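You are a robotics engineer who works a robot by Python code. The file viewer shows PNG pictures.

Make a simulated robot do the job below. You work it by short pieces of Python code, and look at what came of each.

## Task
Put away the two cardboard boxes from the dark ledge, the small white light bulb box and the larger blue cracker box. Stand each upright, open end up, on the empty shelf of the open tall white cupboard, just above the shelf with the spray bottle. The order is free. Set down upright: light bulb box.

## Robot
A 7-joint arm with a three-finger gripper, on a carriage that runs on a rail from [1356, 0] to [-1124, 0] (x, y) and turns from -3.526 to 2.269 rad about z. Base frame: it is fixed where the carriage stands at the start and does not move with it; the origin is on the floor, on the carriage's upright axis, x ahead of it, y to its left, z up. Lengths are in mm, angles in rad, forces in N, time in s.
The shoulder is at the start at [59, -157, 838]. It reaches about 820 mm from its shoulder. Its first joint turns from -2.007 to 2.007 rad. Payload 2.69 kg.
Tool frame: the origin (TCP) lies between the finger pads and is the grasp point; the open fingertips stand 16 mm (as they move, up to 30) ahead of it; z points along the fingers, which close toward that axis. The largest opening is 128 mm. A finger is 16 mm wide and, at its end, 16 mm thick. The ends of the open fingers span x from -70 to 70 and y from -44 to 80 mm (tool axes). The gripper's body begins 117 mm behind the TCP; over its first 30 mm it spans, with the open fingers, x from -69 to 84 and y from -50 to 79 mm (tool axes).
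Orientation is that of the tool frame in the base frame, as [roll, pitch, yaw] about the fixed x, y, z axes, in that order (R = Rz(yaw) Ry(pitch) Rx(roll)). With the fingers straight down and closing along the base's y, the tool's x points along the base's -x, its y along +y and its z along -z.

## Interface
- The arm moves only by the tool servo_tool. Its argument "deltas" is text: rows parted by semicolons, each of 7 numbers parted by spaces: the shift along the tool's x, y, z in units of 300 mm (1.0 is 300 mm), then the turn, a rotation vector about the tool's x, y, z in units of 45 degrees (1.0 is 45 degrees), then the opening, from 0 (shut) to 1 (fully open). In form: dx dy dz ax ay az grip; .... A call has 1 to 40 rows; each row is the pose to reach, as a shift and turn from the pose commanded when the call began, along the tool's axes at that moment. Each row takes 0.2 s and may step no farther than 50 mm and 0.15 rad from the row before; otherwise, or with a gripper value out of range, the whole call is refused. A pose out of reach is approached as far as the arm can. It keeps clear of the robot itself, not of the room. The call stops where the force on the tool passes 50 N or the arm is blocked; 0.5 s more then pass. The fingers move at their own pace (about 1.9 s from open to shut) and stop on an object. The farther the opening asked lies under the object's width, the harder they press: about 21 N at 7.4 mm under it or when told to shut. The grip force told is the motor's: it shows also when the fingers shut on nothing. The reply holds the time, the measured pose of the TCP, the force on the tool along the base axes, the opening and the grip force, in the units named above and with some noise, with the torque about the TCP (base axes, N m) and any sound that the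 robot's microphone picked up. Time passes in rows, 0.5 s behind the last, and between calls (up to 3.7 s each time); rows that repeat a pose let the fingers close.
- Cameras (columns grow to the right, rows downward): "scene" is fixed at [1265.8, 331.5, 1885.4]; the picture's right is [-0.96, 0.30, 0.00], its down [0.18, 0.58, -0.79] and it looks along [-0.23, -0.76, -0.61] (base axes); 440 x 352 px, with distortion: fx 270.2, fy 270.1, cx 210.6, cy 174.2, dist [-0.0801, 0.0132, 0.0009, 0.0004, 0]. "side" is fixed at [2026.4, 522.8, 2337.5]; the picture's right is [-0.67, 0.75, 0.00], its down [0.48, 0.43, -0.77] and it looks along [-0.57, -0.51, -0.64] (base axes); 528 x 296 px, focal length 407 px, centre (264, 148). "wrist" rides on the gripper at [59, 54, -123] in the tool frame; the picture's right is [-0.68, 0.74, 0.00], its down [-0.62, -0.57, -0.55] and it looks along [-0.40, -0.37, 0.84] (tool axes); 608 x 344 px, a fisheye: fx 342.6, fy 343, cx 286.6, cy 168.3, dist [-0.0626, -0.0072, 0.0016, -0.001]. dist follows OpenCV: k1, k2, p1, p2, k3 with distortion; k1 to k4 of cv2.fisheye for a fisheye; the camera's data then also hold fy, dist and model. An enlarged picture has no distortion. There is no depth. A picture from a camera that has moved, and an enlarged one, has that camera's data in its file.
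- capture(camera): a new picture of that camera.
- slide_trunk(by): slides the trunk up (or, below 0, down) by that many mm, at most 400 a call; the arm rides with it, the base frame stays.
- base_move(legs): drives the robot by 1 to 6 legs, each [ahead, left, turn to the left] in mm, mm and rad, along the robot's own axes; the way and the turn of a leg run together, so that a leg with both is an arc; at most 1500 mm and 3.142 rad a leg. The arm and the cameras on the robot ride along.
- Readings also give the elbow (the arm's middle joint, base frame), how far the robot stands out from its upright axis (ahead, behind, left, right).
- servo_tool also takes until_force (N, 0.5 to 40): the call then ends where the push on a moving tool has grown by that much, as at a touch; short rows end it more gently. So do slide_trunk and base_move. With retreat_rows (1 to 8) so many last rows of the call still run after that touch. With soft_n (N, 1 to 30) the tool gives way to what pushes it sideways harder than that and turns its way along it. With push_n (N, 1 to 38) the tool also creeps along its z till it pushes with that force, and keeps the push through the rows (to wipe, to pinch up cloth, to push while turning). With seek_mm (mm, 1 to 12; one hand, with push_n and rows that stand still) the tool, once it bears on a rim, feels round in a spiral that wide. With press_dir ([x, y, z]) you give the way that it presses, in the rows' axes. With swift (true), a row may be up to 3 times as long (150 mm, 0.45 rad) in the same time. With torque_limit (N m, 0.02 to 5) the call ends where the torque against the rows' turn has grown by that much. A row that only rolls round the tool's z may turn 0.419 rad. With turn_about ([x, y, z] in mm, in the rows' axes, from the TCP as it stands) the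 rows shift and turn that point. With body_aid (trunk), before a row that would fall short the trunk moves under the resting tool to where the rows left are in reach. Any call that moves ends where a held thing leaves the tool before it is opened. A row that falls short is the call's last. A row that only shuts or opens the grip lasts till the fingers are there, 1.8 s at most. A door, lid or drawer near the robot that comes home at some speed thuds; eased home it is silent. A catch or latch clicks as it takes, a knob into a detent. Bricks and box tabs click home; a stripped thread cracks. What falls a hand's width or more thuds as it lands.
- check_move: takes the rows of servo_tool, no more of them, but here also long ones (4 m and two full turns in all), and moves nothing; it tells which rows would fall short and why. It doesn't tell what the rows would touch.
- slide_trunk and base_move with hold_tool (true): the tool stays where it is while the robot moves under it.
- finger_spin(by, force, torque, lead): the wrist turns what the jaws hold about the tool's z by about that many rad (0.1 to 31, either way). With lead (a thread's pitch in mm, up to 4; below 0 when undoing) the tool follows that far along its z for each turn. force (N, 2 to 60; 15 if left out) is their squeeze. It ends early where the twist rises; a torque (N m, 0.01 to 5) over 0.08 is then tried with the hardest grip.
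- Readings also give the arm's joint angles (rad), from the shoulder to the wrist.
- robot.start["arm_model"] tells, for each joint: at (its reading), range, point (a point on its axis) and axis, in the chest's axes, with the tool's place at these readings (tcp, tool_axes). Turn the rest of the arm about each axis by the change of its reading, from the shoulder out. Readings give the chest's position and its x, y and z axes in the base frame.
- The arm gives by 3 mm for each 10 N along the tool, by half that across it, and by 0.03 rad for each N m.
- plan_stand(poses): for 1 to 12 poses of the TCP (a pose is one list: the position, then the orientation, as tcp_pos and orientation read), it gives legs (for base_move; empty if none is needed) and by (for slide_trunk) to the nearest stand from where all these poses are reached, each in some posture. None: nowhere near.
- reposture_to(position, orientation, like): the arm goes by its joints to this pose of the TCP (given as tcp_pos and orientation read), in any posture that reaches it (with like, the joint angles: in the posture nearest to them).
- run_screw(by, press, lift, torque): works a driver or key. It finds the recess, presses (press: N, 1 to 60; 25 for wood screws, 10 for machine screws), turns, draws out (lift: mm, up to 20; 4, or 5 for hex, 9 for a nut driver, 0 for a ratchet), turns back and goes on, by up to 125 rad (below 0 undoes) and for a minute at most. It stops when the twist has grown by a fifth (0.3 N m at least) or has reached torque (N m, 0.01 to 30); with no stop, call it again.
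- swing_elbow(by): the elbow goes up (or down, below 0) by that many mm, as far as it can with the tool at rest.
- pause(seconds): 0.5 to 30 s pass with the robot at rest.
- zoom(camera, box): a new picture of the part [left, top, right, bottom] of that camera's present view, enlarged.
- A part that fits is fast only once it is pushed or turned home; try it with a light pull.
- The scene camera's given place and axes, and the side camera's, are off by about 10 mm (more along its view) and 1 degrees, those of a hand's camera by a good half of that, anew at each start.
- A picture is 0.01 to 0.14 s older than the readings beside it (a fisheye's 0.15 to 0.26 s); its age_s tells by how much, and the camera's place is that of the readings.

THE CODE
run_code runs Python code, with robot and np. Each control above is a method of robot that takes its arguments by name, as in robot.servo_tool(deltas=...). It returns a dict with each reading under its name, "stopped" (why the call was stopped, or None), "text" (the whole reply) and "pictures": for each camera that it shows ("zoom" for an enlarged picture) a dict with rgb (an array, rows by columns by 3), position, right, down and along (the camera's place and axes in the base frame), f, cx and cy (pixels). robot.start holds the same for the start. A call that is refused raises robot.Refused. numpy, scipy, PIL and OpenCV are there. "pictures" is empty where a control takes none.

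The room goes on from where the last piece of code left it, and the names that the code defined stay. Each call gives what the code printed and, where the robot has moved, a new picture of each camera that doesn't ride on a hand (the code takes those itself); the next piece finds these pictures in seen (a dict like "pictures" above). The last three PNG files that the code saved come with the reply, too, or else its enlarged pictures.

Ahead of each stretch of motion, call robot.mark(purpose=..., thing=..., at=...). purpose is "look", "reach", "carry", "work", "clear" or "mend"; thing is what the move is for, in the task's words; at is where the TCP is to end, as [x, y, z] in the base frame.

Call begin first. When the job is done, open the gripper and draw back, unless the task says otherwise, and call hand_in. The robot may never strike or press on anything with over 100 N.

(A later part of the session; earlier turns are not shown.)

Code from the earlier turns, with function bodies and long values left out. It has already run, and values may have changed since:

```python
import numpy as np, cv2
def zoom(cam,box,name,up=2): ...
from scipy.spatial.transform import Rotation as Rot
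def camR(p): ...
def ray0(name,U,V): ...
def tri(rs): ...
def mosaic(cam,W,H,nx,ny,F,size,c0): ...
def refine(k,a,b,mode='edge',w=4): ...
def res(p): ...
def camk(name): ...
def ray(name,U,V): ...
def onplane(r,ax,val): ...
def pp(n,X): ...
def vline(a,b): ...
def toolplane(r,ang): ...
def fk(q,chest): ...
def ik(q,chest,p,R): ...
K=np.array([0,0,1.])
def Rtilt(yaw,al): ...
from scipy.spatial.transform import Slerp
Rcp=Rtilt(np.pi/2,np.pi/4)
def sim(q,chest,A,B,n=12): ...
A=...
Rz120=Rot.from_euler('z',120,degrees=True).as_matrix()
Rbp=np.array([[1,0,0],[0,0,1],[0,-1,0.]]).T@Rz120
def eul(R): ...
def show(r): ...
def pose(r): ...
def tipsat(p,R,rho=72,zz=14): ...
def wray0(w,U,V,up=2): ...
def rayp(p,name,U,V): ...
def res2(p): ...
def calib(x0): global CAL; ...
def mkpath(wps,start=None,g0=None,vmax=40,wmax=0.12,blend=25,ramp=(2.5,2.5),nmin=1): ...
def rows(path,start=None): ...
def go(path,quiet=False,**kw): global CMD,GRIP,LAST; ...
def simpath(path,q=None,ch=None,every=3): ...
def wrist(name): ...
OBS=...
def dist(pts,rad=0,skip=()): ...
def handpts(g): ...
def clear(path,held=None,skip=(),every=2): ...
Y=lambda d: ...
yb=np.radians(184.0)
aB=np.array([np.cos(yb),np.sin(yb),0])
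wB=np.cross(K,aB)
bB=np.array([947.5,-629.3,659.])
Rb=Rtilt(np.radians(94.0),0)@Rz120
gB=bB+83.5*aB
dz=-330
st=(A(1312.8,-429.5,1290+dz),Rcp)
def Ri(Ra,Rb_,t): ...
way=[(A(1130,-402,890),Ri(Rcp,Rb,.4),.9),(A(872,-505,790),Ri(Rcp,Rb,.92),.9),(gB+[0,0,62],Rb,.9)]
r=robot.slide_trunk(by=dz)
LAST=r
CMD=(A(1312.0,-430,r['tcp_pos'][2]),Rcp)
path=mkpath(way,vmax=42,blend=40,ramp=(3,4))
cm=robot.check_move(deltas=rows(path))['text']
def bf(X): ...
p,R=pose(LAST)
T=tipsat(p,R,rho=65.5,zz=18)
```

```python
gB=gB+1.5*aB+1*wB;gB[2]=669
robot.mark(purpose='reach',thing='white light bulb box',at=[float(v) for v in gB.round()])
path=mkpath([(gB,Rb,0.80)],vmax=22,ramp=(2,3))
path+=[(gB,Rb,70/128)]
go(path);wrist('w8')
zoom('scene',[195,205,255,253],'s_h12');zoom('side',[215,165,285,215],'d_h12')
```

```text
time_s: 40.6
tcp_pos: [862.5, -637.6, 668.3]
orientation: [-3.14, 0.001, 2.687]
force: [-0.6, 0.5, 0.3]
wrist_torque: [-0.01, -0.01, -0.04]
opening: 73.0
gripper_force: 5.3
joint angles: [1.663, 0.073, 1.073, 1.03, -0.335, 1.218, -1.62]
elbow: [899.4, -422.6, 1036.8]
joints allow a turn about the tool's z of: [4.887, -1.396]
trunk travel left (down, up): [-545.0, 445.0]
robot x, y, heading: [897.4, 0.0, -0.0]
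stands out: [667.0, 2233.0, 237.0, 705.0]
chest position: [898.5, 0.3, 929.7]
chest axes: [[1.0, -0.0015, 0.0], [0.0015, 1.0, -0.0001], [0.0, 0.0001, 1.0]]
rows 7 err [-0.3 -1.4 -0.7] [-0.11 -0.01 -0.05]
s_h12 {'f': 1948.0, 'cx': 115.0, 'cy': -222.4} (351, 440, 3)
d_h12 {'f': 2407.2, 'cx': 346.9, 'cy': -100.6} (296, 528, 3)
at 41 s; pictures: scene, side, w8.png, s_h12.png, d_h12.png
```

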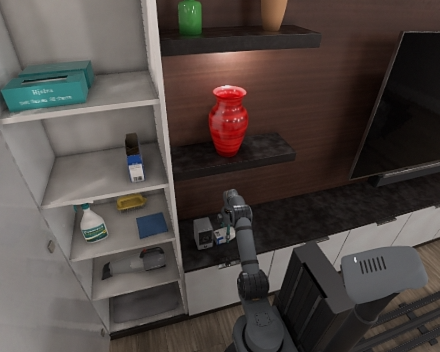

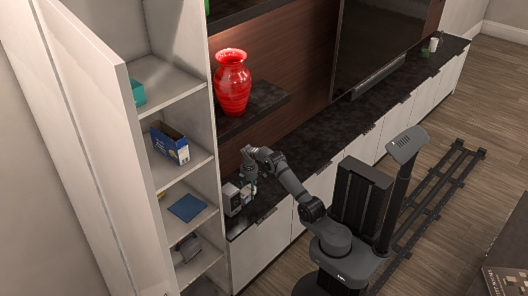

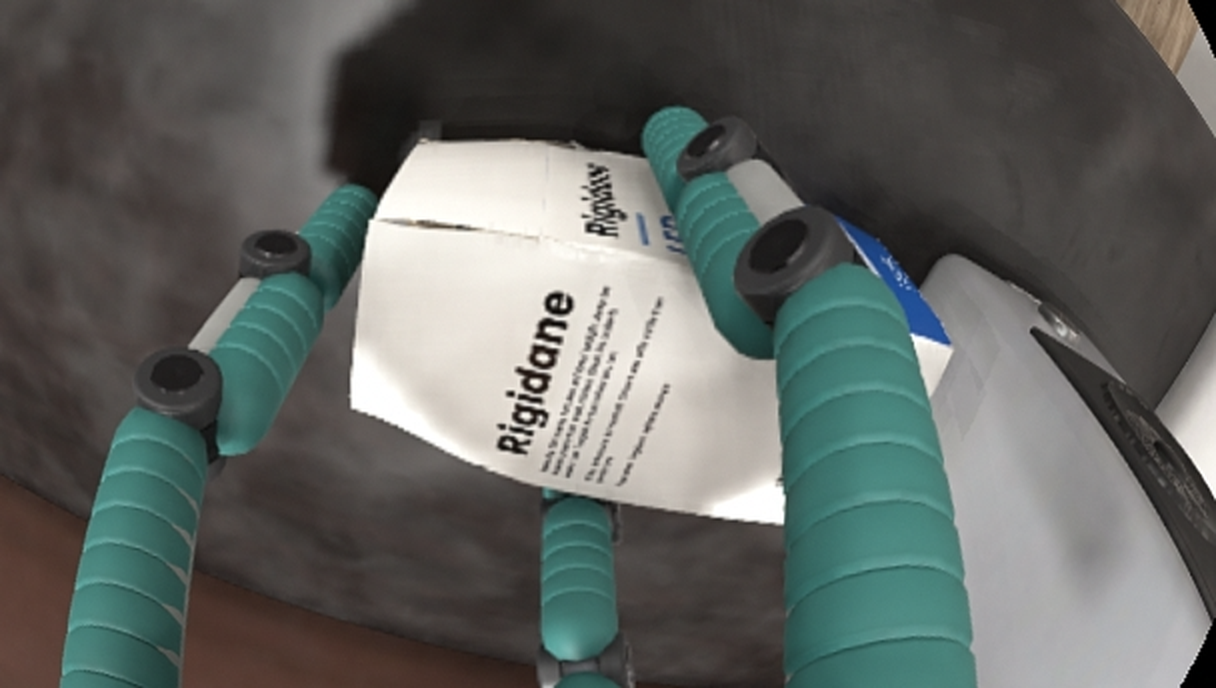

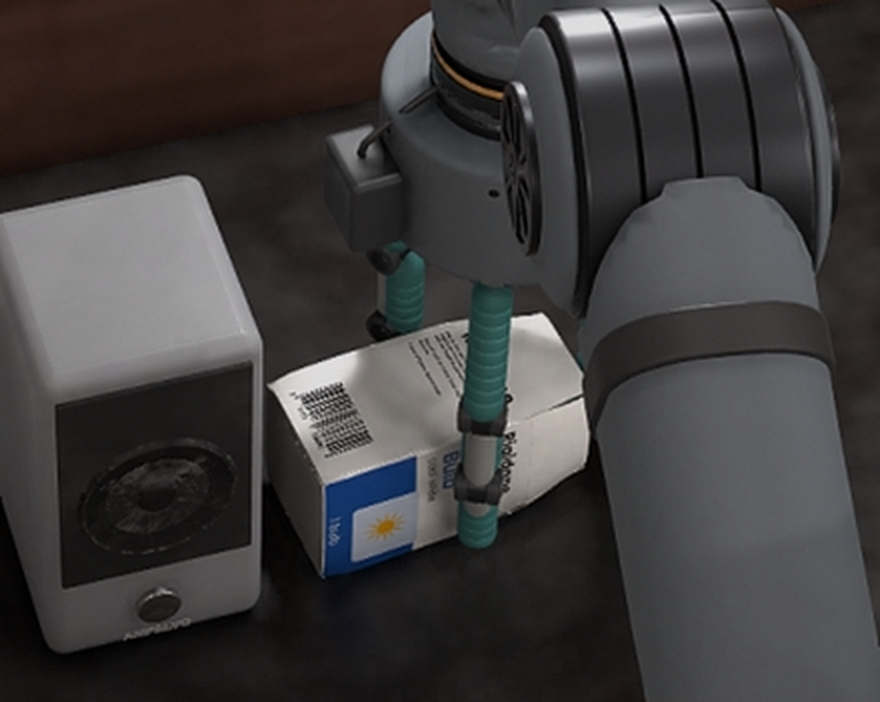

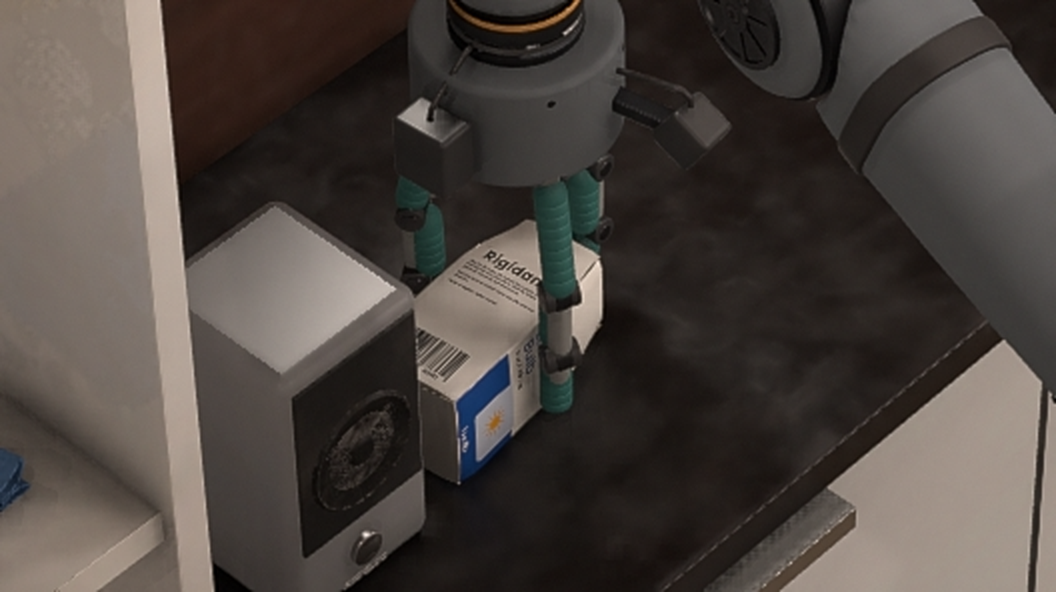

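```python
pB,RB=pose(LAST)
for n,q,zz in [('fl_tf',(368,219),683),('fl_tb',(350,408),683),('bot_tf',(951,347),687),('fold_tf',(543,238),686)]:
    print(n,bf(onplane(ray('w8',*q),2,zz)))
boxB=(np.array([gB+a*aB+b*wB+K*(c-669) for a in np.linspace(-86,36,6) for b in(-30,0,30) for c in(631,660,688)])-gB)@Rb
OB=OBS.pop('bulb',None)
G2=65/128
way=[(gB+[-4,8,60],Ri(Rb,Rbp,.02),G2),(A(885,-510,800),Ri(Rb,Rbp,.15),G2),(A(1110,-425,900),Ri(Rb,Rbp,.42),G2),(A(1320,-425,965),Ri(Rb,Rbp,.8),G2),(A(1450,-450,979),Rbp,G2)]
path=mkpath(way,g0=G2,vmax=36,wmax=.11,blend=32,ramp=(4,4))
q=simpath(path,every=2);clear(path,boxB)
print([round(float((R@Rb.T@aB)[2]),2) for p,R,g in path])
print(robot.check_move(deltas=rows(path))['text'])
p2=mkpath([(A(1450,-620,1290),Rbp,G2)],start=(A(1450,-450,1309),Rbp));simpath(p2,q=q,ch=np.array(LAST['chest position'])+K*330);clear(p2,boxB)
```

```text
fl_tf [ 35.9 -18.5 683. ]
fl_tb [ 34.2  26.2 683. ]
bot_tf [-83.2 -27.7 687. ]
fold_tf [  5.2 -24.5 686. ]
0 [ 863. -635.  673.] 0.51 q [ 1.66  0.08  1.05  1.05 -0.34  1.22 -1.62] e 0.0 elb [ 900. -419. 1041.] wr [ 863. -635.  953.]
2 [ 861. -627.  706.] 0.51 q [ 1.66  0.08  0.94  1.15 -0.35  1.21 -1.63] e 0.0 elb [ 903. -405. 1071.] wr [ 867. -622.  986.]
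4 [ 868. -589.  752.] 0.51 q [ 1.61  0.12  0.66  1.52 -0.35  1.02 -1.57] e 0.0 elb [ 920. -358. 1135.] wr [ 887. -566. 1030.]
6 [ 883. -532.  788.] 0.51 q [ 1.54  0.16  0.35  1.93 -0.39  0.79 -1.47] e 0.0 elb [ 947. -287. 1187.] wr [ 921. -485. 1061.]
8 [ 927. -495.  818.] 0.51 q [ 1.39  0.2   0.12  2.18 -0.53  0.69 -1.28] e 0.0 elb [ 985. -223. 1211.] wr [ 981. -420. 1082.]
10 [ 987. -471.  845.] 0.51 q [ 1.17  0.23 -0.04  2.3  -0.74  0.71 -1.03] e 0.0 elb [1023. -169. 1218.] wr [1056. -368. 1096.]
12 [1048. -448.  873.] 0.51 q [ 0.94  0.25 -0.13  2.35 -0.97  0.81 -0.82] e 0.0 elb [1051. -124. 1219.] wr [1128. -316. 1106.]
14 [1109. -429.  898.] 0.51 q [ 0.71  0.24 -0.14  2.34 -1.18  0.96 -0.65] e 0.0 elb [1074.  -98. 1219.] wr [1196. -268. 1110.]
16 [1168. -425.  918.] 0.51 q [ 0.54  0.2  -0.06  2.32 -1.43  1.1  -0.49] e 0.0 elb [1107.  -93. 1218.] wr [1257. -229. 1097.]
18 [1226. -425.  936.] 0.51 q [ 0.42  0.16  0.07  2.27 -1.65  1.24 -0.41] e 0.0 elb [1148.  -93. 1214.] wr [1309. -197. 1077.]
20 [1285. -425.  954.] 0.51 q [ 0.34  0.12  0.2   2.21 -1.85  1.39 -0.4 ] e 0.0 elb [1190.  -92. 1204.] wr [1353. -173. 1054.]
22 [1348. -431.  967.] 0.51 q [ 0.29  0.1   0.36  2.11 -2.05  1.51 -0.44] e 0.0 elb [1233.  -96. 1186.] wr [1393. -161. 1026.]
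24 [1411. -443.  975.] 0.51 q [ 0.28  0.08  0.52  1.97 -2.23  1.59 -0.52] e 0.0 elb [1272. -105. 1161.] wr [1430. -164.  996.]
26 [1446. -449.  979.] 0.51 q [ 0.28  0.07  0.61  1.89 -2.33  1.62 -0.57] e 0.0 elb [1290. -111. 1146.] wr [1448. -169.  981.]
27 [1450. -450.  979.] 0.51 q [ 0.28  0.07  0.62  1.88 -2.34  1.62 -0.58] e 0.0 elb [1292. -111. 1144.] wr [1450. -170.  979.]
0 [ 863. -635.  673.] hand ('ledge', 11) held ('ledge', 5)
2 [ 861. -627.  706.] hand ('spk', 32) held ('spk', 18)
4 [ 868. -589.  752.] hand ('float', 49) held ('spk', 10)
6 [ 883. -532.  788.] hand ('spk', 45) held ('spk', 42)
8 [ 927. -495.  818.] hand ('spk', 57) held ('spk', 68)
10 [ 987. -471.  845.] hand ('spk', 86) held ('spk', 81)
12 [1048. -448.  873.] hand ('cupside', 75) held ('cupside', 73)
14 [1109. -429.  898.] hand ('cupside', 58) held ('cupside', 66)
16 [1168. -425.  918.] hand ('cupside', 61) held ('cupside', 41)
18 [1226. -425.  936.] hand ('cupside', 60) held ('cupside', 57)
20 [1285. -425.  954.] hand ('cupside', 97) held ('cupside', 83)
22 [1348. -431.  967.] hand ('shelf2', 123) held ('shelf2', 84)
24 [1411. -443.  975.] hand ('shelf2', 122) held ('shelf2', 73)
26 [1446. -449.  979.] hand ('shelf2', 123) held ('shelf2', 69)
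27 [1450. -450.  979.] hand ('shelf2', 123) held ('shelf2', 68)
[0.0, 0.01, 0.02, 0.04, 0.08, 0.12, 0.17, 0.22, 0.27, 0.32, 0.37, 0.42, 0.47, 0.52, 0.58, 0.64, 0.7, 0.76, 0.81, 0.86, 0.9, 0.94, 0.96, 0.98, 0.99, 1.0, 1.0, 1.0]
every row is in reach
0 [1450. -458. 1308.] 0.55 q [ 0.29  0.08  0.63  1.86 -2.35  1.61 -0.58] e 0.0 elb [1292. -116. 1472.] wr [1450. -178. 1308.]
3 [1450. -554. 1297.] 0.52 q [ 0.43  0.11  0.76  1.64 -2.4   1.44 -0.56] e 0.0 elb [1292. -180. 1445.] wr [1450. -274. 1297.]
6 [1450. -620. 1290.] 0.51 q [ 0.52  0.12  0.87  1.41 -2.39  1.3  -0.59] e 0.0 elb [1290. -222. 1417.] wr [1450. -340. 1290.]
0 [1450. -458. 1308.] hand ('shelf', 92) held ('shelf', 42)
2 [1450. -516. 1302.] hand ('shelf', 68) held ('shelf', 17)
4 [1450. -590. 1293.] hand ('shelf', 48) held ('shelf', 8)
6 [1450. -620. 1290.] hand ('shelf', 20) held ('shelf', 5)
at 41 s; pictures: scene, side
```

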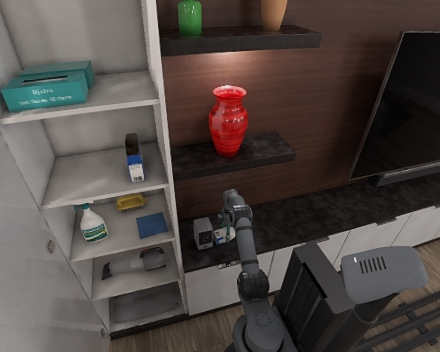

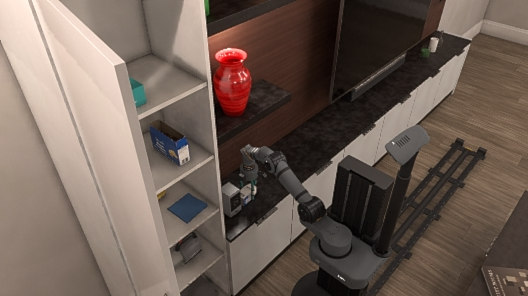

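```python
robot.mark(purpose='carry',thing='white light bulb box',at=[1450,-620,1286])
path=[(gB,Rb,G2)]+mkpath([(gB+[-12,8,55],Ri(Rb,Rbp,.02),G2)],g0=G2,vmax=22,ramp=(3,2))
go(path);wrist('w9')
zoom('scene',[195,195,265,251],'s_h13');zoom('side',[210,155,290,215],'d_h13')
```

```text
time_s: 42.6
tcp_pos: [851.0, -629.3, 724.1]
orientation: [-3.115, -0.011, 2.711]
force: [0.6, 0.4, 0.1]
wrist_torque: [-0.01, 0.04, 0.02]
opening: 71.7
gripper_force: 17.4
joint angles: [1.669, 0.082, 0.929, 1.098, -0.377, 1.285, -1.672]
elbow: [894.8, -400.4, 1074.3]
joints allow a turn about the tool's z of: [5.061, -1.396]
trunk travel left (down, up): [-545.0, 445.0]
robot x, y, heading: [897.4, 0.0, -0.0]
stands out: [667.0, 2233.0, 237.0, 694.0]
chest position: [898.5, 0.4, 929.7]
chest axes: [[1.0, -0.0015, -0.0001], [0.0015, 1.0, -0.0001], [0.0001, 0.0001, 1.0]]
rows 7 err [ 0.2 -1.1  0.1] [ 0.32 -0.1   0.01]
s_h13 {'f': 1673.4, 'cx': 98.5, 'cy': -129.2} (351, 440, 3)
d_h13 {'f': 2006.0, 'cx': 333.1, 'cy': -34.5} (296, 528, 3)
at 43 s; pictures: scene, side, w9.png, s_h13.png, d_h13.png
```

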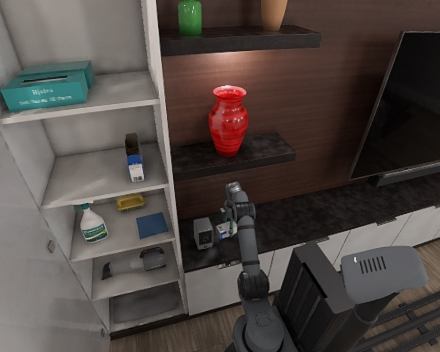

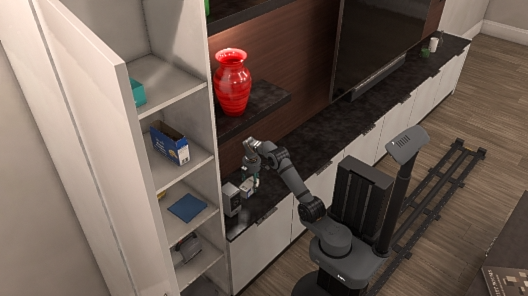

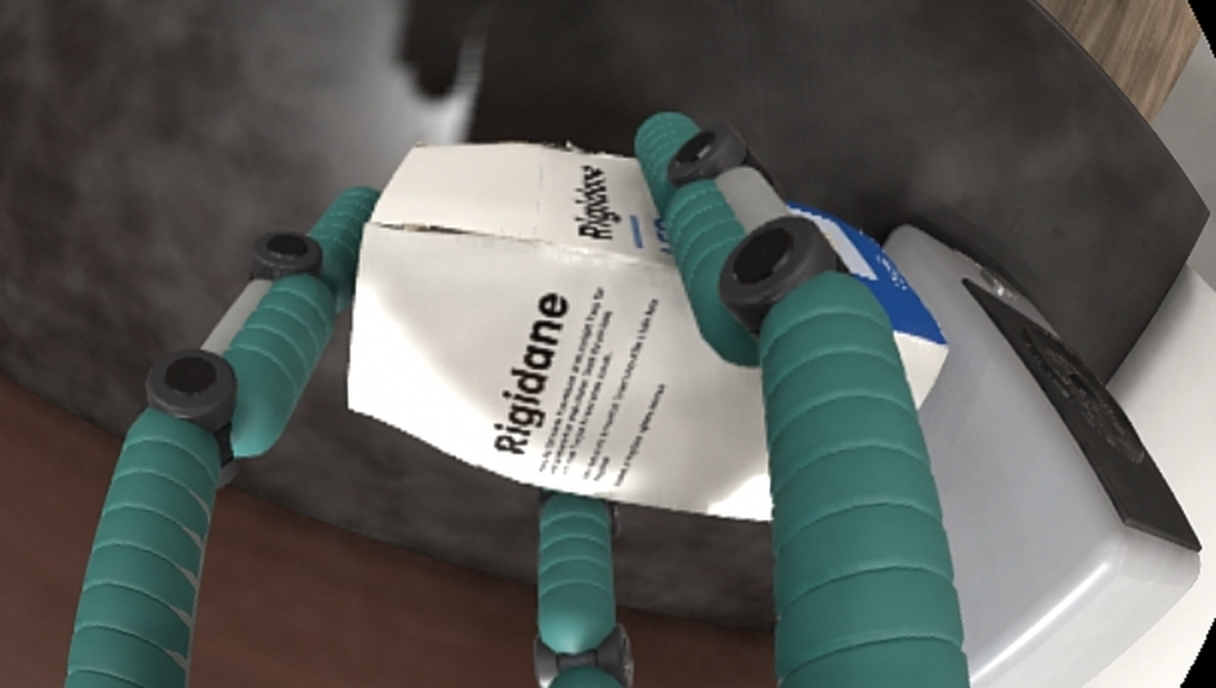

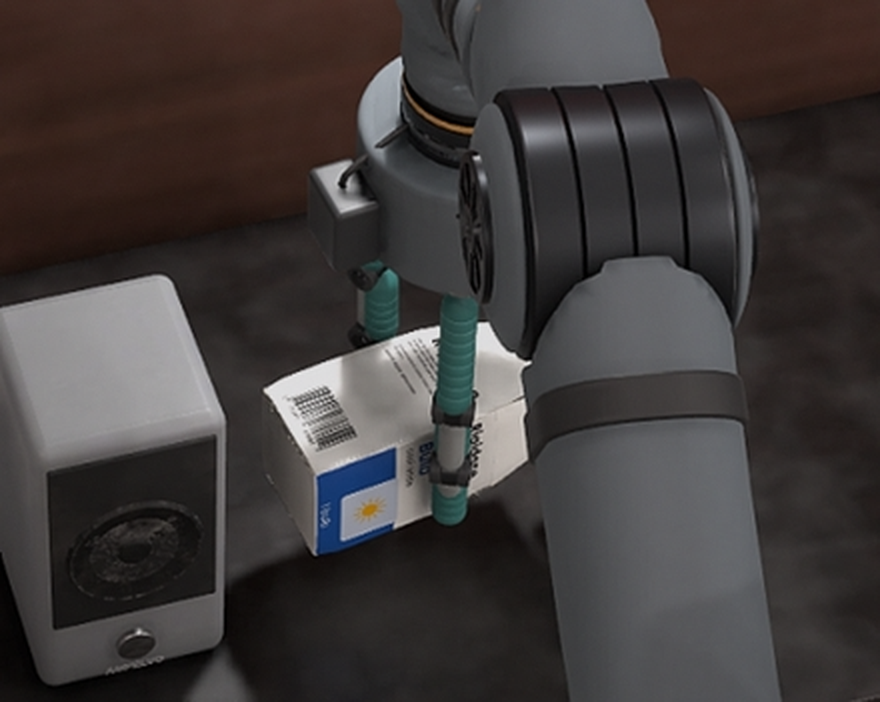

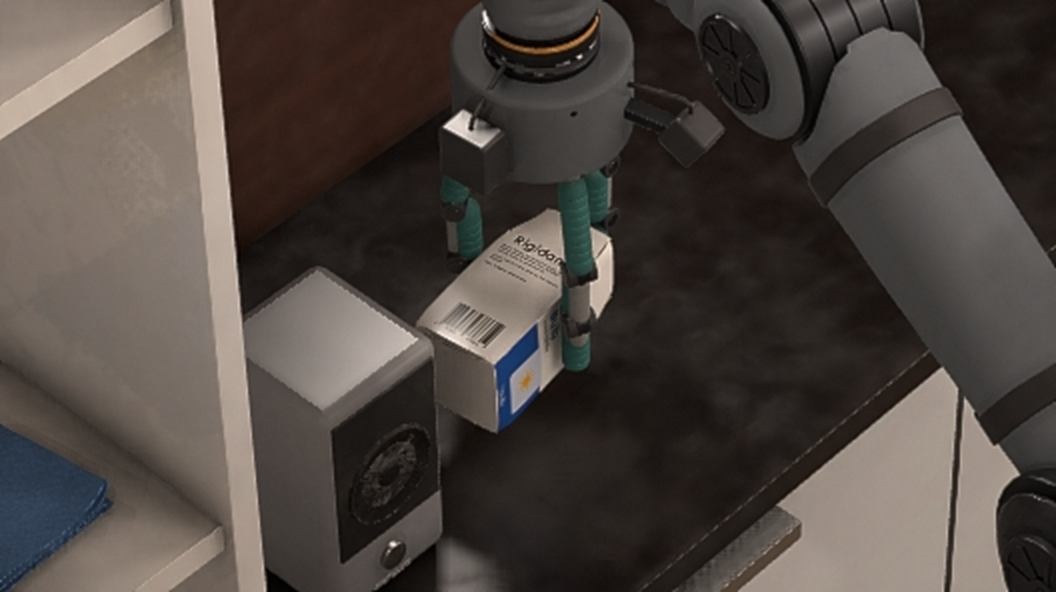

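```python
way=[(A(866,-500,800),Ri(Rb,Rbp,.15),G2),(A(1110,-420,900),Ri(Rb,Rbp,.42),G2),(A(1320,-425,965),Ri(Rb,Rbp,.8),G2),(A(1450,-450,979),Rbp,G2)]
path=mkpath(way,vmax=36,wmax=.11,blend=34,ramp=(3,4))
q=simpath(path,every=5);clear(path,boxB,every=2)
cm=robot.check_move(deltas=rows(path))['text'];print(cm)
if 'every row is in reach' in cm:
    robot.mark(purpose='carry',thing='white light bulb box',at=[1450,-620,1286])
    r=go(path)
    if not r['stopped'] and r['gripper_force']>8 and r['opening']>69:
        z0=r['chest position'][2]
        r=robot.slide_trunk(by=330);LAST=r;print(r['text'])
        CMD=(CMD[0]+K*(r['chest position'][2]-z0),CMD[1])
    wrist('w10')
    zoom('scene',[50,150,160,238],'s_h14');zoom('side',[135,130,235,205],'d_h14')
```

```text
0 [ 851. -623.  727.] 0.51 q [ 1.66  0.09  0.88  1.18 -0.37  1.23 -1.66] e 0.0 elb [ 900. -396. 1085.] wr [ 859. -614. 1007.]
5 [ 880. -504.  801.] 0.51 q [ 1.51  0.21  0.22  2.09 -0.41  0.71 -1.46] e 0.0 elb [ 954. -252. 1202.] wr [ 925. -446. 1071.]
10 [1025. -448.  865.] 0.51 q [ 0.98  0.3  -0.14  2.37 -0.9   0.75 -0.9 ] e 0.0 elb [1044. -126. 1219.] wr [1103. -324. 1104.]
15 [1174. -422.  920.] 0.51 q [ 0.49  0.25 -0.05  2.32 -1.46  1.1  -0.48] e 0.0 elb [1113.  -87. 1218.] wr [1262. -222. 1095.]
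20 [1318. -427.  962.] 0.51 q [ 0.28  0.15  0.29  2.16 -1.96  1.44 -0.41] e 0.0 elb [1214.  -90. 1195.] wr [1375. -164. 1040.]
25 [1446. -449.  979.] 0.51 q [ 0.26  0.11  0.61  1.89 -2.34  1.61 -0.57] e 0.0 elb [1290. -109. 1145.] wr [1448. -169.  981.]
26 [1450. -450.  979.] 0.51 q [ 0.26  0.11  0.62  1.87 -2.35  1.62 -0.57] e 0.0 elb [1292. -109. 1143.] wr [1450. -170.  979.]
0 [ 851. -623.  727.] hand ('spk', 53) held ('spk', 28)
2 [ 856. -584.  750.] hand ('float', 53) held ('spk', 21)
4 [ 866. -526.  785.] hand ('spk', 63) held ('spk', 51)
6 [ 904. -489.  815.] hand ('spk', 71) held ('spk', 80)
8 [ 964. -468.  840.] hand ('spk', 87) held ('spk', 86)
10 [1025. -448.  865.] hand ('cupside', 94) held ('cupside', 87)
12 [1086. -429.  890.] hand ('cupside', 69) held ('cupside', 76)
14 [1145. -421.  911.] hand ('cupside', 63) held ('cupside', 54)
16 [1202. -422.  929.] hand ('cupside', 61) held ('cupside', 45)
18 [1259. -424.  946.] hand ('cupside', 78) held ('cupside', 73)
20 [1318. -427.  962.] hand ('shelf2', 121) held ('shelf2', 88)
22 [1383. -437.  972.] hand ('shelf2', 122) held ('shelf2', 78)
24 [1433. -447.  977.] hand ('shelf2', 122) held ('shelf2', 70)
26 [1450. -450.  979.] hand ('shelf2', 123) held ('shelf2', 68)
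every row is in reach
time_s: 48.5
tcp_pos: [1451.3, -450.6, 976.7]
orientation: [-1.582, -1.046, -3.134]
force: [0.3, 0.4, -0.6]
wrist_torque: [0.03, 0.01, 0.0]
opening: 71.7
gripper_force: 17.5
joint angles: [0.255, 0.112, 0.62, 1.876, -2.347, 1.609, -0.567]
elbow: [1293.5, -111.0, 1143.0]
joints allow a turn about the tool's z of: [3.665, -2.443]
trunk travel left (down, up): [-545.0, 445.0]
robot x, y, heading: [897.4, 0.0, -0.0]
stands out: [667.0, 2233.0, 237.0, 479.0]
chest position: [898.5, 0.3, 929.7]
chest axes: [[1.0, -0.0015, 0.0], [0.0015, 1.0, 0.0], [0.0, 0.0, 1.0]]
rows 27 err [ 1.3 -0.6 -2.3] [ 0.32 -0.07 -0.12]
time_s: 53.0
tcp_pos: [1450.1, -451.6, 1305.6]
orientation: [-1.568, -1.047, 3.138]
force: [0.3, 0.5, -0.2]
wrist_torque: [0.04, -0.01, -0.01]
opening: 71.7
gripper_force: 17.5
joint angles: [0.265, 0.099, 0.614, 1.873, -2.349, 1.616, -0.579]
elbow: [1291.5, -108.7, 1469.2]
trunk travel left (down, up): [-875.0, 115.0]
robot x, y, heading: [897.4, 0.0, -0.0]
stands out: [667.0, 2233.0, 237.0, 479.0]
chest position: [899.0, 1.1, 1254.8]
chest axes: [[1.0, -0.0015, 0.0], [0.0015, 1.0, 0.0], [0.0, 0.0, 1.0]]
s_h14 {'f': 1031.3, 'cx': 633.6, 'cy': 97.3} (351, 440, 3)
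d_h14 {'f': 1604.8, 'cx': 575.8, 'cy': 71.0} (296, 528, 3)
at 53 s; pictures: scene, side, w10.png, s_h14.png, d_h14.png
```

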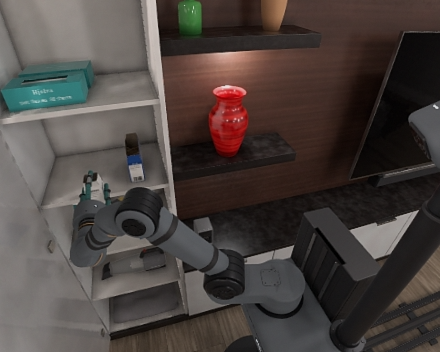

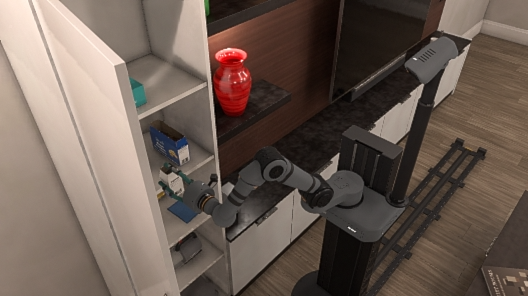

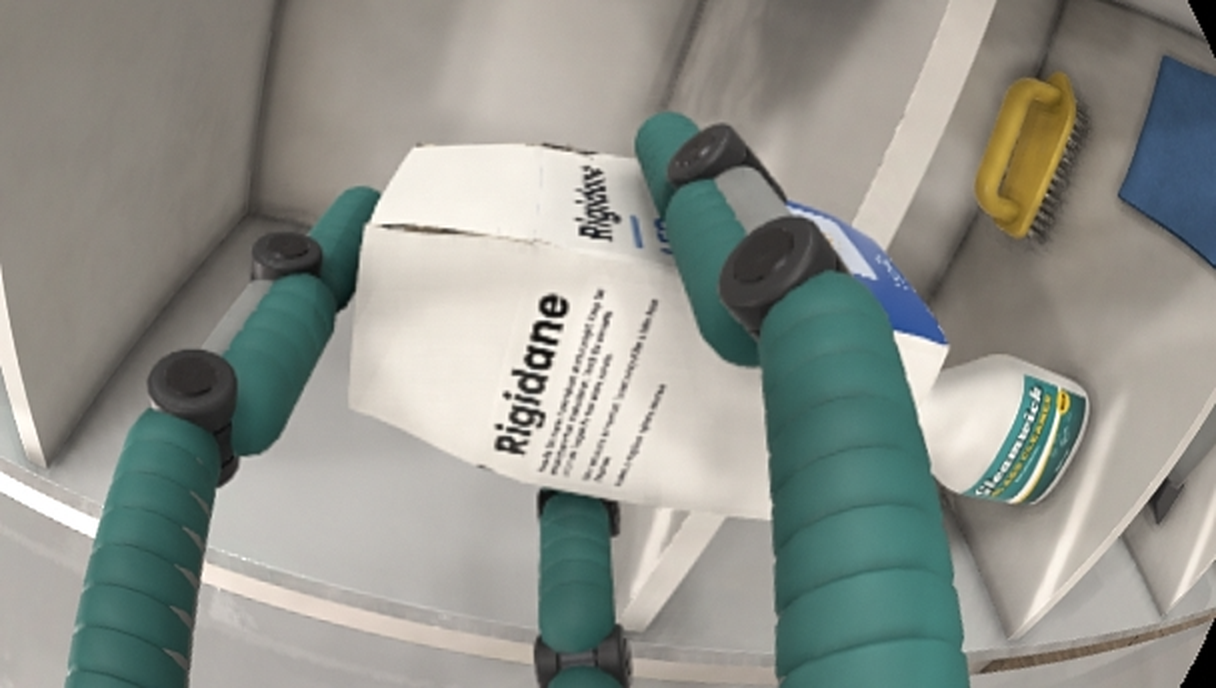

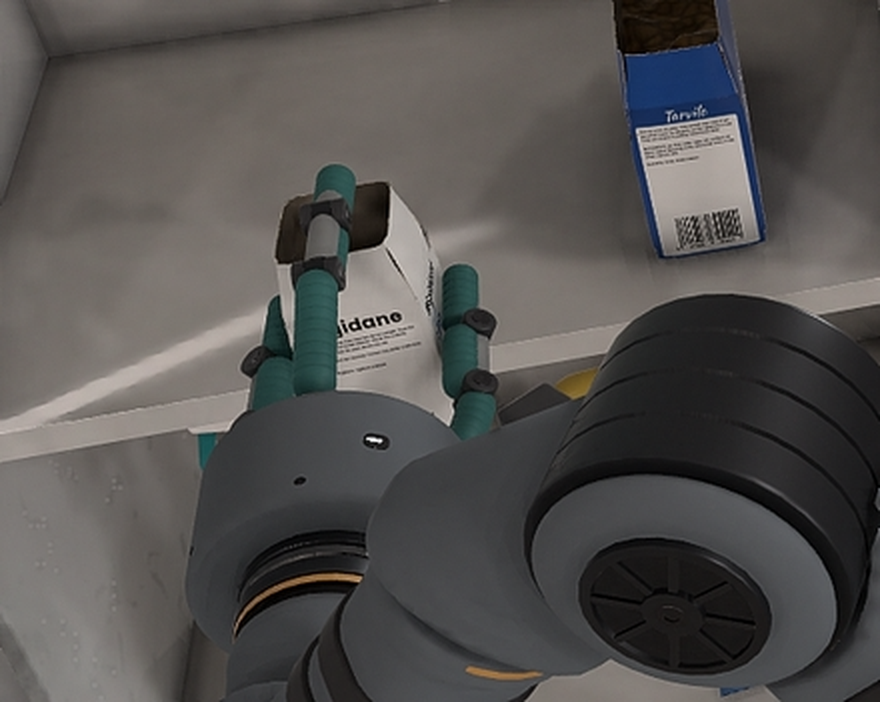

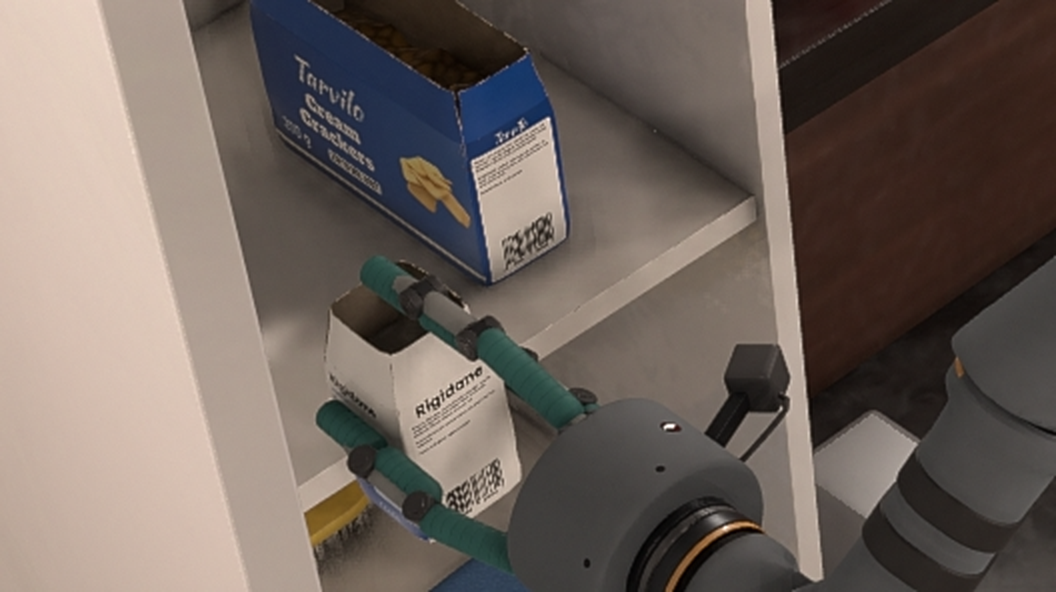

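```python
print(tri([ray('s_h14',279,263),ray('d_h14',391,354)]),tri([ray('s_h14',289,198),ray('d_h14',330,310)]))
p,R=pose(LAST)
# near face lies 18 mm (body) / 14 mm (flap) behind the TCP
for n,q,dy in [('fl -x',(367,226),14),('fl +x',(349,408),14),('bot -x',(948,346),18),('fold -x',(540,243),17),('fold +x',(487,470),17),('body +x',(700,513),18)]:
    print(n,(onplane(ray('w10',*q),1,p[1]+dy)-p).round(1))
print('d bot -x',(onplane(ray('d_h14',521,480),1,p[1]+18)-p).round(1), 's fl -x',(onplane(ray('s_h14',386,247),1,p[1]+14)-p).round(1))
print('shelf edge',onplane(ray('w10',905,110),1,-531).round(1),onplane(ray('w10',690,515),1,-531).round(1))
```

```text
(array([1471.75405861, -442.80732458, 1336.12180765]), [0.5, 0.5]) (array([1471.42112716, -489.33392308, 1335.59418868]), [1.5, 1.5])
fl -x [-17.   14.   37.4]
fl +x [26.9 14.  35.7]
bot -x [-28.2  18.  -81.9]
fold -x [-23.5  17.    6.6]
fold +x [32.3 17.   3.2]
body +x [ 31.7  18.  -47.5]
d bot -x [-28.7  18.  -82.6] s fl -x [-22.8  14.   34. ]
shelf edge [1386.9 -531.  1202.5] [1582.7 -531.  1201.9]
at 53 s; pictures: none, as the robot has not moved
```

```python
Rf=Rot.from_euler('y',-2.0,degrees=True).as_matrix()@Rbp
CMD=(A(1450,-450.5,1305.5),Rbp)
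robot.mark(purpose='carry',thing='white light bulb box',at=[1450,-622,1285])
path=mkpath([(A(1450,-604,1305),Rf,G2),(A(1450,-622,1293),Rf,G2)],vmax=34,blend=12,ramp=(3,4))
clear(path,boxB)
r=go(path)
if not r['stopped']:
    path=[(A(1450,-622,z),Rf,G2) for z in (1290.5,1288,1286,1284,1282,1280,1278)]
    r=go(path,until_force=2.5)
wrist('w11')
zoom('scene',[60,130,160,210],'s_h15');zoom('side',[130,120,220,190],'d_h15')
```

```text
0 [1450. -456. 1305.] hand ('shelf', 92) held ('shelf', 42)
2 [1450. -498. 1305.] hand ('shelf', 77) held ('shelf', 20)
4 [1450. -562. 1305.] hand ('cracker', 65) held ('shelf', 19)
6 [1450. -608. 1300.] hand ('shelf', 36) held ('shelf', 14)
8 [1450. -622. 1293.] hand ('shelf', 20) held ('shelf', 7)
time_s: 55.1
tcp_pos: [1449.2, -620.3, 1293.8]
orientation: [-1.566, -1.02, 3.14]
force: [0.6, 0.0, -0.1]
wrist_torque: [0.01, 0.0, 0.0]
opening: 71.7
gripper_force: 17.7
joint angles: [0.504, 0.138, 0.859, 1.412, -2.386, 1.288, -0.565]
elbow: [1289.6, -221.8, 1418.1]
joints allow a turn about the tool's z of: [3.665, -2.443]
trunk travel left (down, up): [-875.0, 115.0]
robot x, y, heading: [897.4, -0.1, -0.0]
stands out: [667.0, 2233.0, 237.0, 650.0]
chest position: [899.0, 1.0, 1254.9]
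chest axes: [[1.0, -0.0015, 0.0], [0.0015, 1.0, 0.0], [0.0, 0.0, 1.0]]
rows 9 err [-0.8  1.7  0.8] [-0.14  0.44  0.14]
time_s: 56.6
tcp_pos: [1449.4, -622.1, 1286.4]
orientation: [-1.568, -1.012, 3.14]
force: [0.3, -0.3, -0.3]
wrist_torque: [-0.04, 0.01, 0.01]
opening: 71.7
gripper_force: 17.5
joint angles: [0.506, 0.138, 0.876, 1.405, -2.389, 1.295, -0.55]
elbow: [1290.3, -221.6, 1412.8]
joints allow a turn about the tool's z of: [3.665, -2.443]
trunk travel left (down, up): [-872.0, 118.0]
robot x, y, heading: [897.4, 0.0, -0.0]
stands out: [667.0, 2233.0, 237.0, 650.0]
chest position: [898.9, 1.1, 1254.8]
chest axes: [[1.0, -0.0015, 0.0001], [0.0015, 1.0, -0.0001], [-0.0001, 0.0001, 1.0]]
stopped in row 5: the force on the tool changed by as much as was asked; the commanded pose now lies on the row's line, as far along as the tool got
rows 7 err [-0.6 -0.1  8.4] [-0.08 -0.02  0.04]
s_h15 {'f': 1141.2, 'cx': 654.2, 'cy': 193.8} (351, 440, 3)
d_h15 {'f': 1719.4, 'cx': 640.3, 'cy': 118.4} (296, 528, 3)
at 57 s; pictures: scene, side, w11.png, s_h15.png, d_h15.png
```

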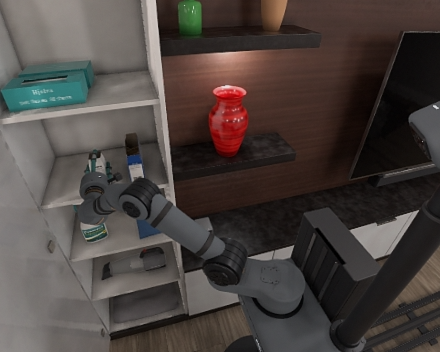

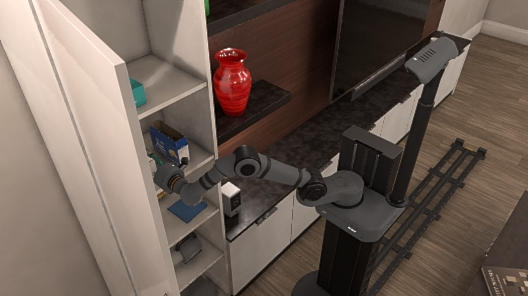

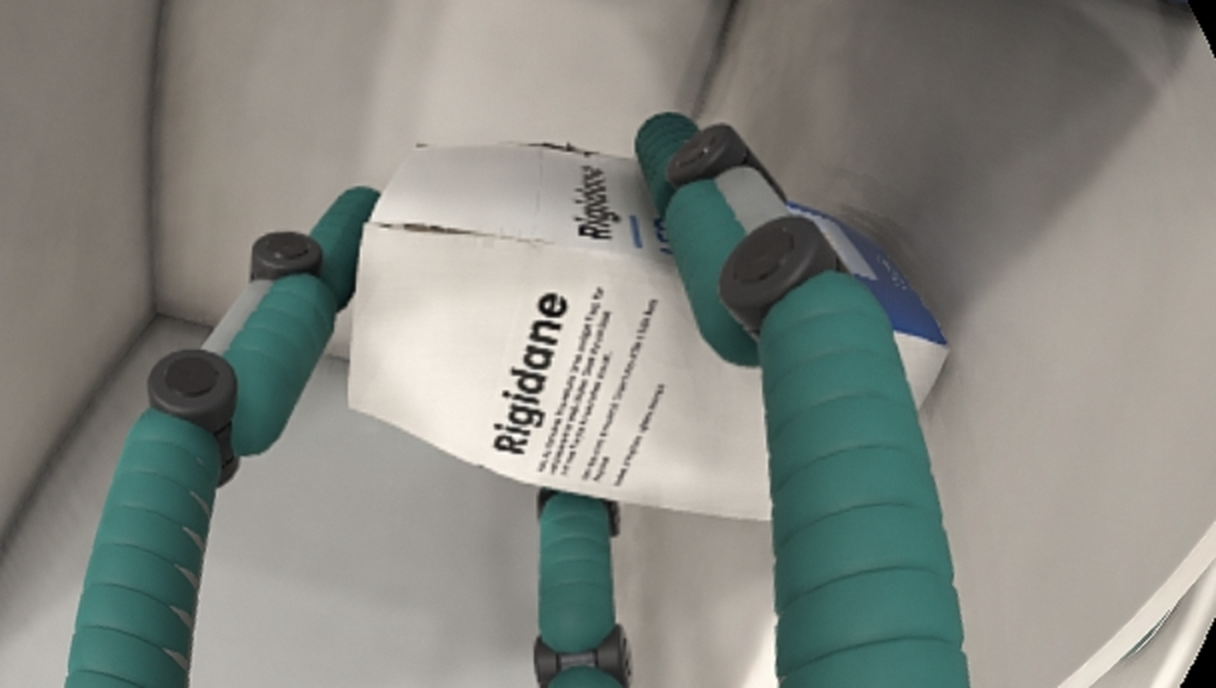

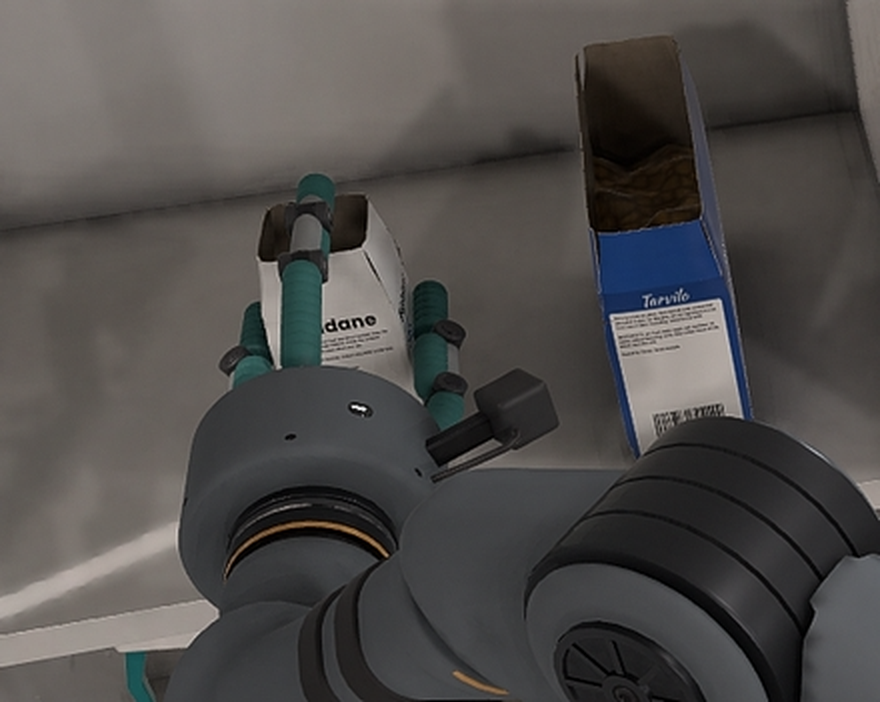

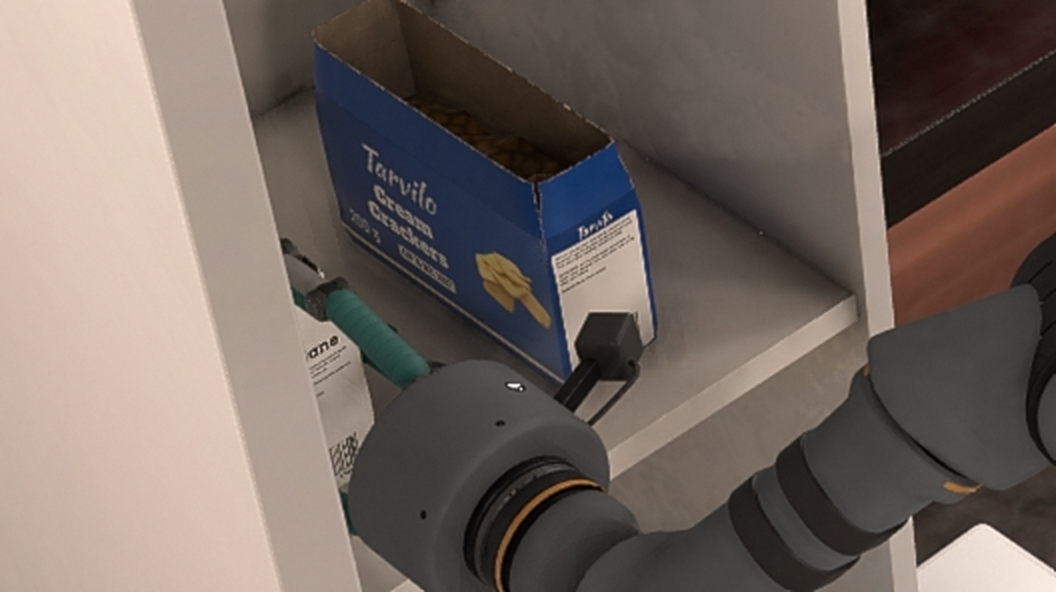

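```python
p0=A(1450,-622,1286);CMD=(p0,Rf)
robot.mark(purpose='clear',thing='white light bulb box',at=[1440,-420,1300])
path=[(p0,Rf,0.85)]+mkpath([(p0+[0,90,4],Rf,1.0),(A(1440,-420,1300),Rf,1.0)],g0=0.85,vmax=36,ramp=(4,3))
clear(path,None,every=3)
r=go(path)
wrist('w12')
zoom('scene',[60,120,170,208],'s_h16');zoom('side',[130,110,230,190],'d_h16')
```

```text
0 [1450. -622. 1286.] hand ('shelf', 16) held None
3 [1450. -587. 1288.] hand ('shelf', 37) held None
6 [1447. -497. 1293.] hand ('shelf', 52) held None
9 [1440. -425. 1300.] hand ('shelf', 105) held None
10 [1440. -420. 1300.] hand ('shelf', 110) held None
time_s: 59.8
tcp_pos: [1436.8, -420.9, 1301.9]
orientation: [-1.567, -1.01, 3.137]
force: [-0.5, -0.4, 1.2]
wrist_torque: [0.01, -0.01, 0.01]
opening: 126.2
gripper_force: 0.1
joint angles: [0.223, 0.093, 0.578, 1.983, -2.347, 1.679, -0.508]
elbow: [1288.5, -92.1, 1474.3]
joints allow a turn about the tool's z of: [3.491, -2.443]
trunk travel left (down, up): [-872.0, 118.0]
robot x, y, heading: [897.4, 0.0, -0.0]
stands out: [667.0, 2233.0, 237.0, 439.0]
chest position: [898.8, 1.0, 1254.9]
chest axes: [[1.0, -0.0016, 0.0001], [0.0016, 1.0, 0.0001], [-0.0001, -0.0001, 1.0]]
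rows 11 err [-3.2 -0.9  1.9] [-0.12 -0.13 -0.08]
s_h16 {'f': 1038.7, 'cx': 596.2, 'cy': 216.2} (351, 440, 3)
d_h16 {'f': 1504.5, 'cx': 574.8, 'cy': 140.6} (296, 528, 3)
at 60 s; pictures: scene, side, w12.png, s_h16.png, d_h16.png
```

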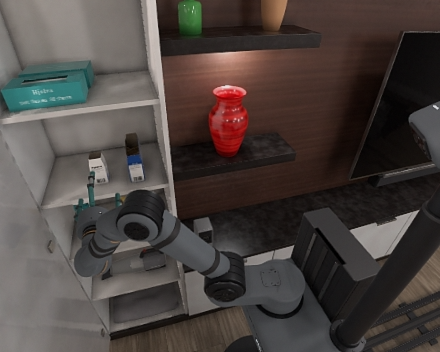

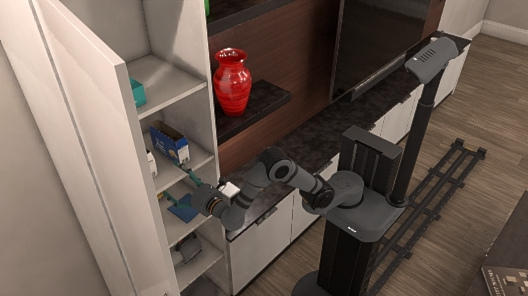

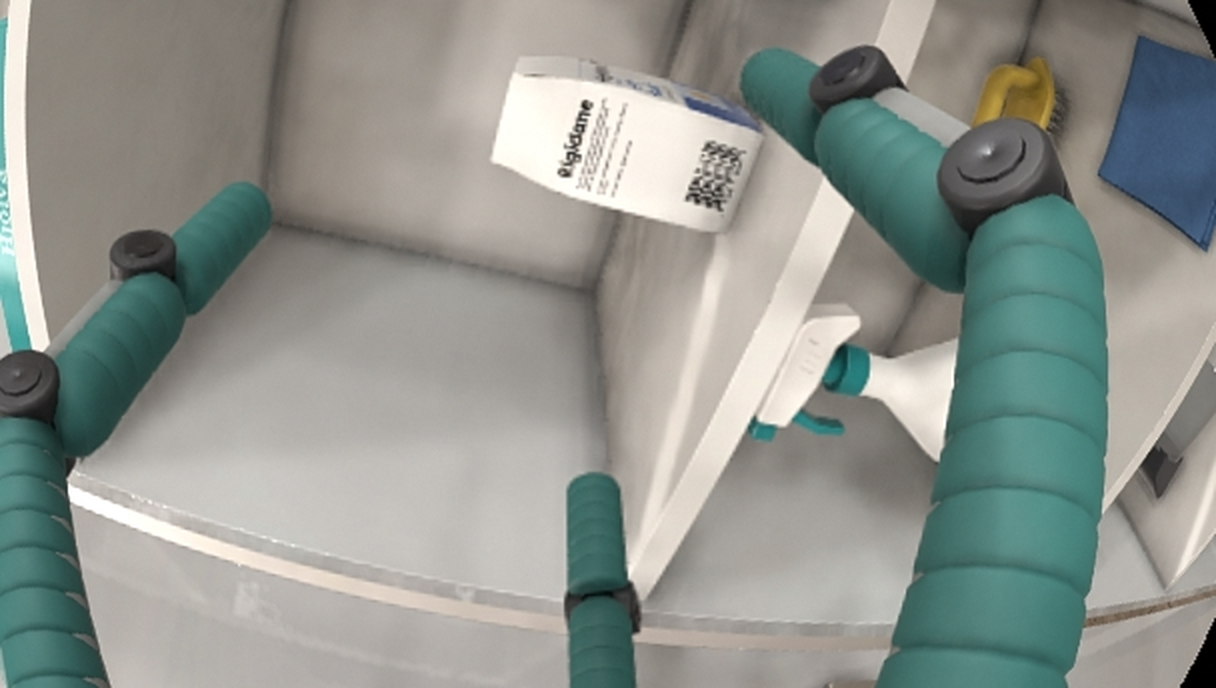

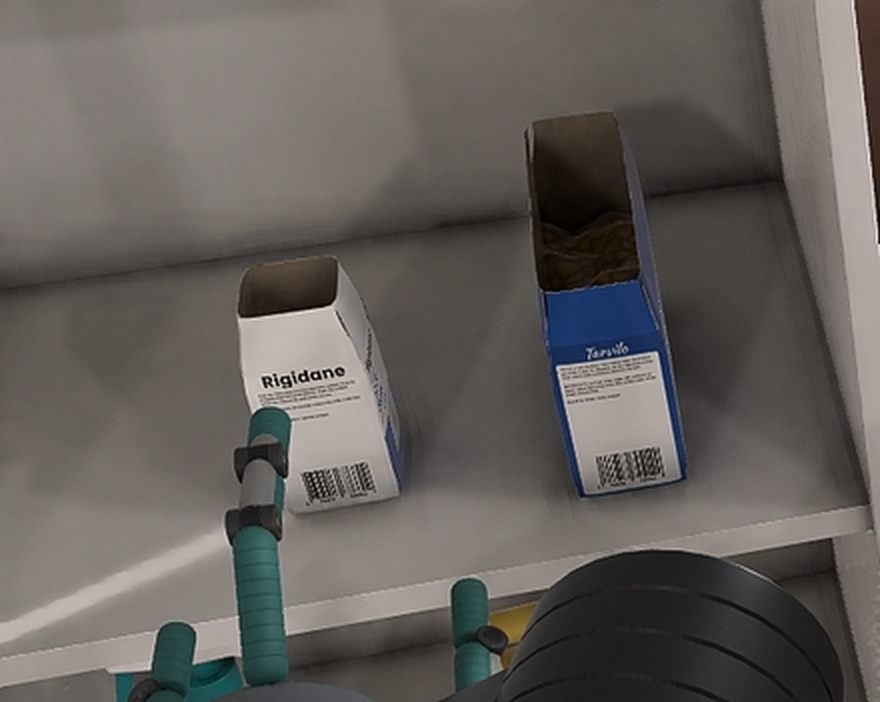

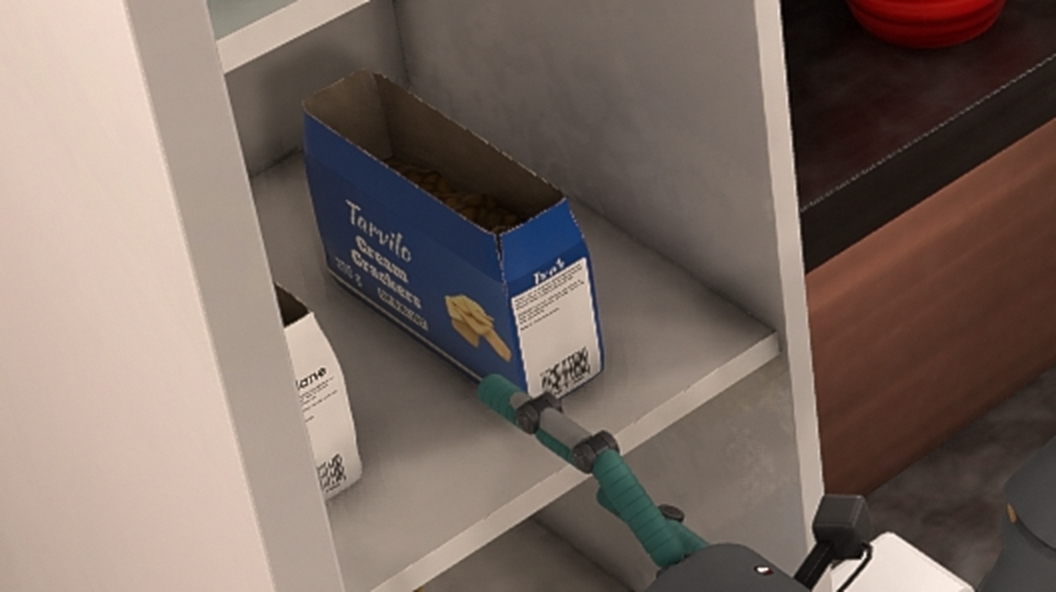

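Request:
hand_in()

```text
Handed in.
```

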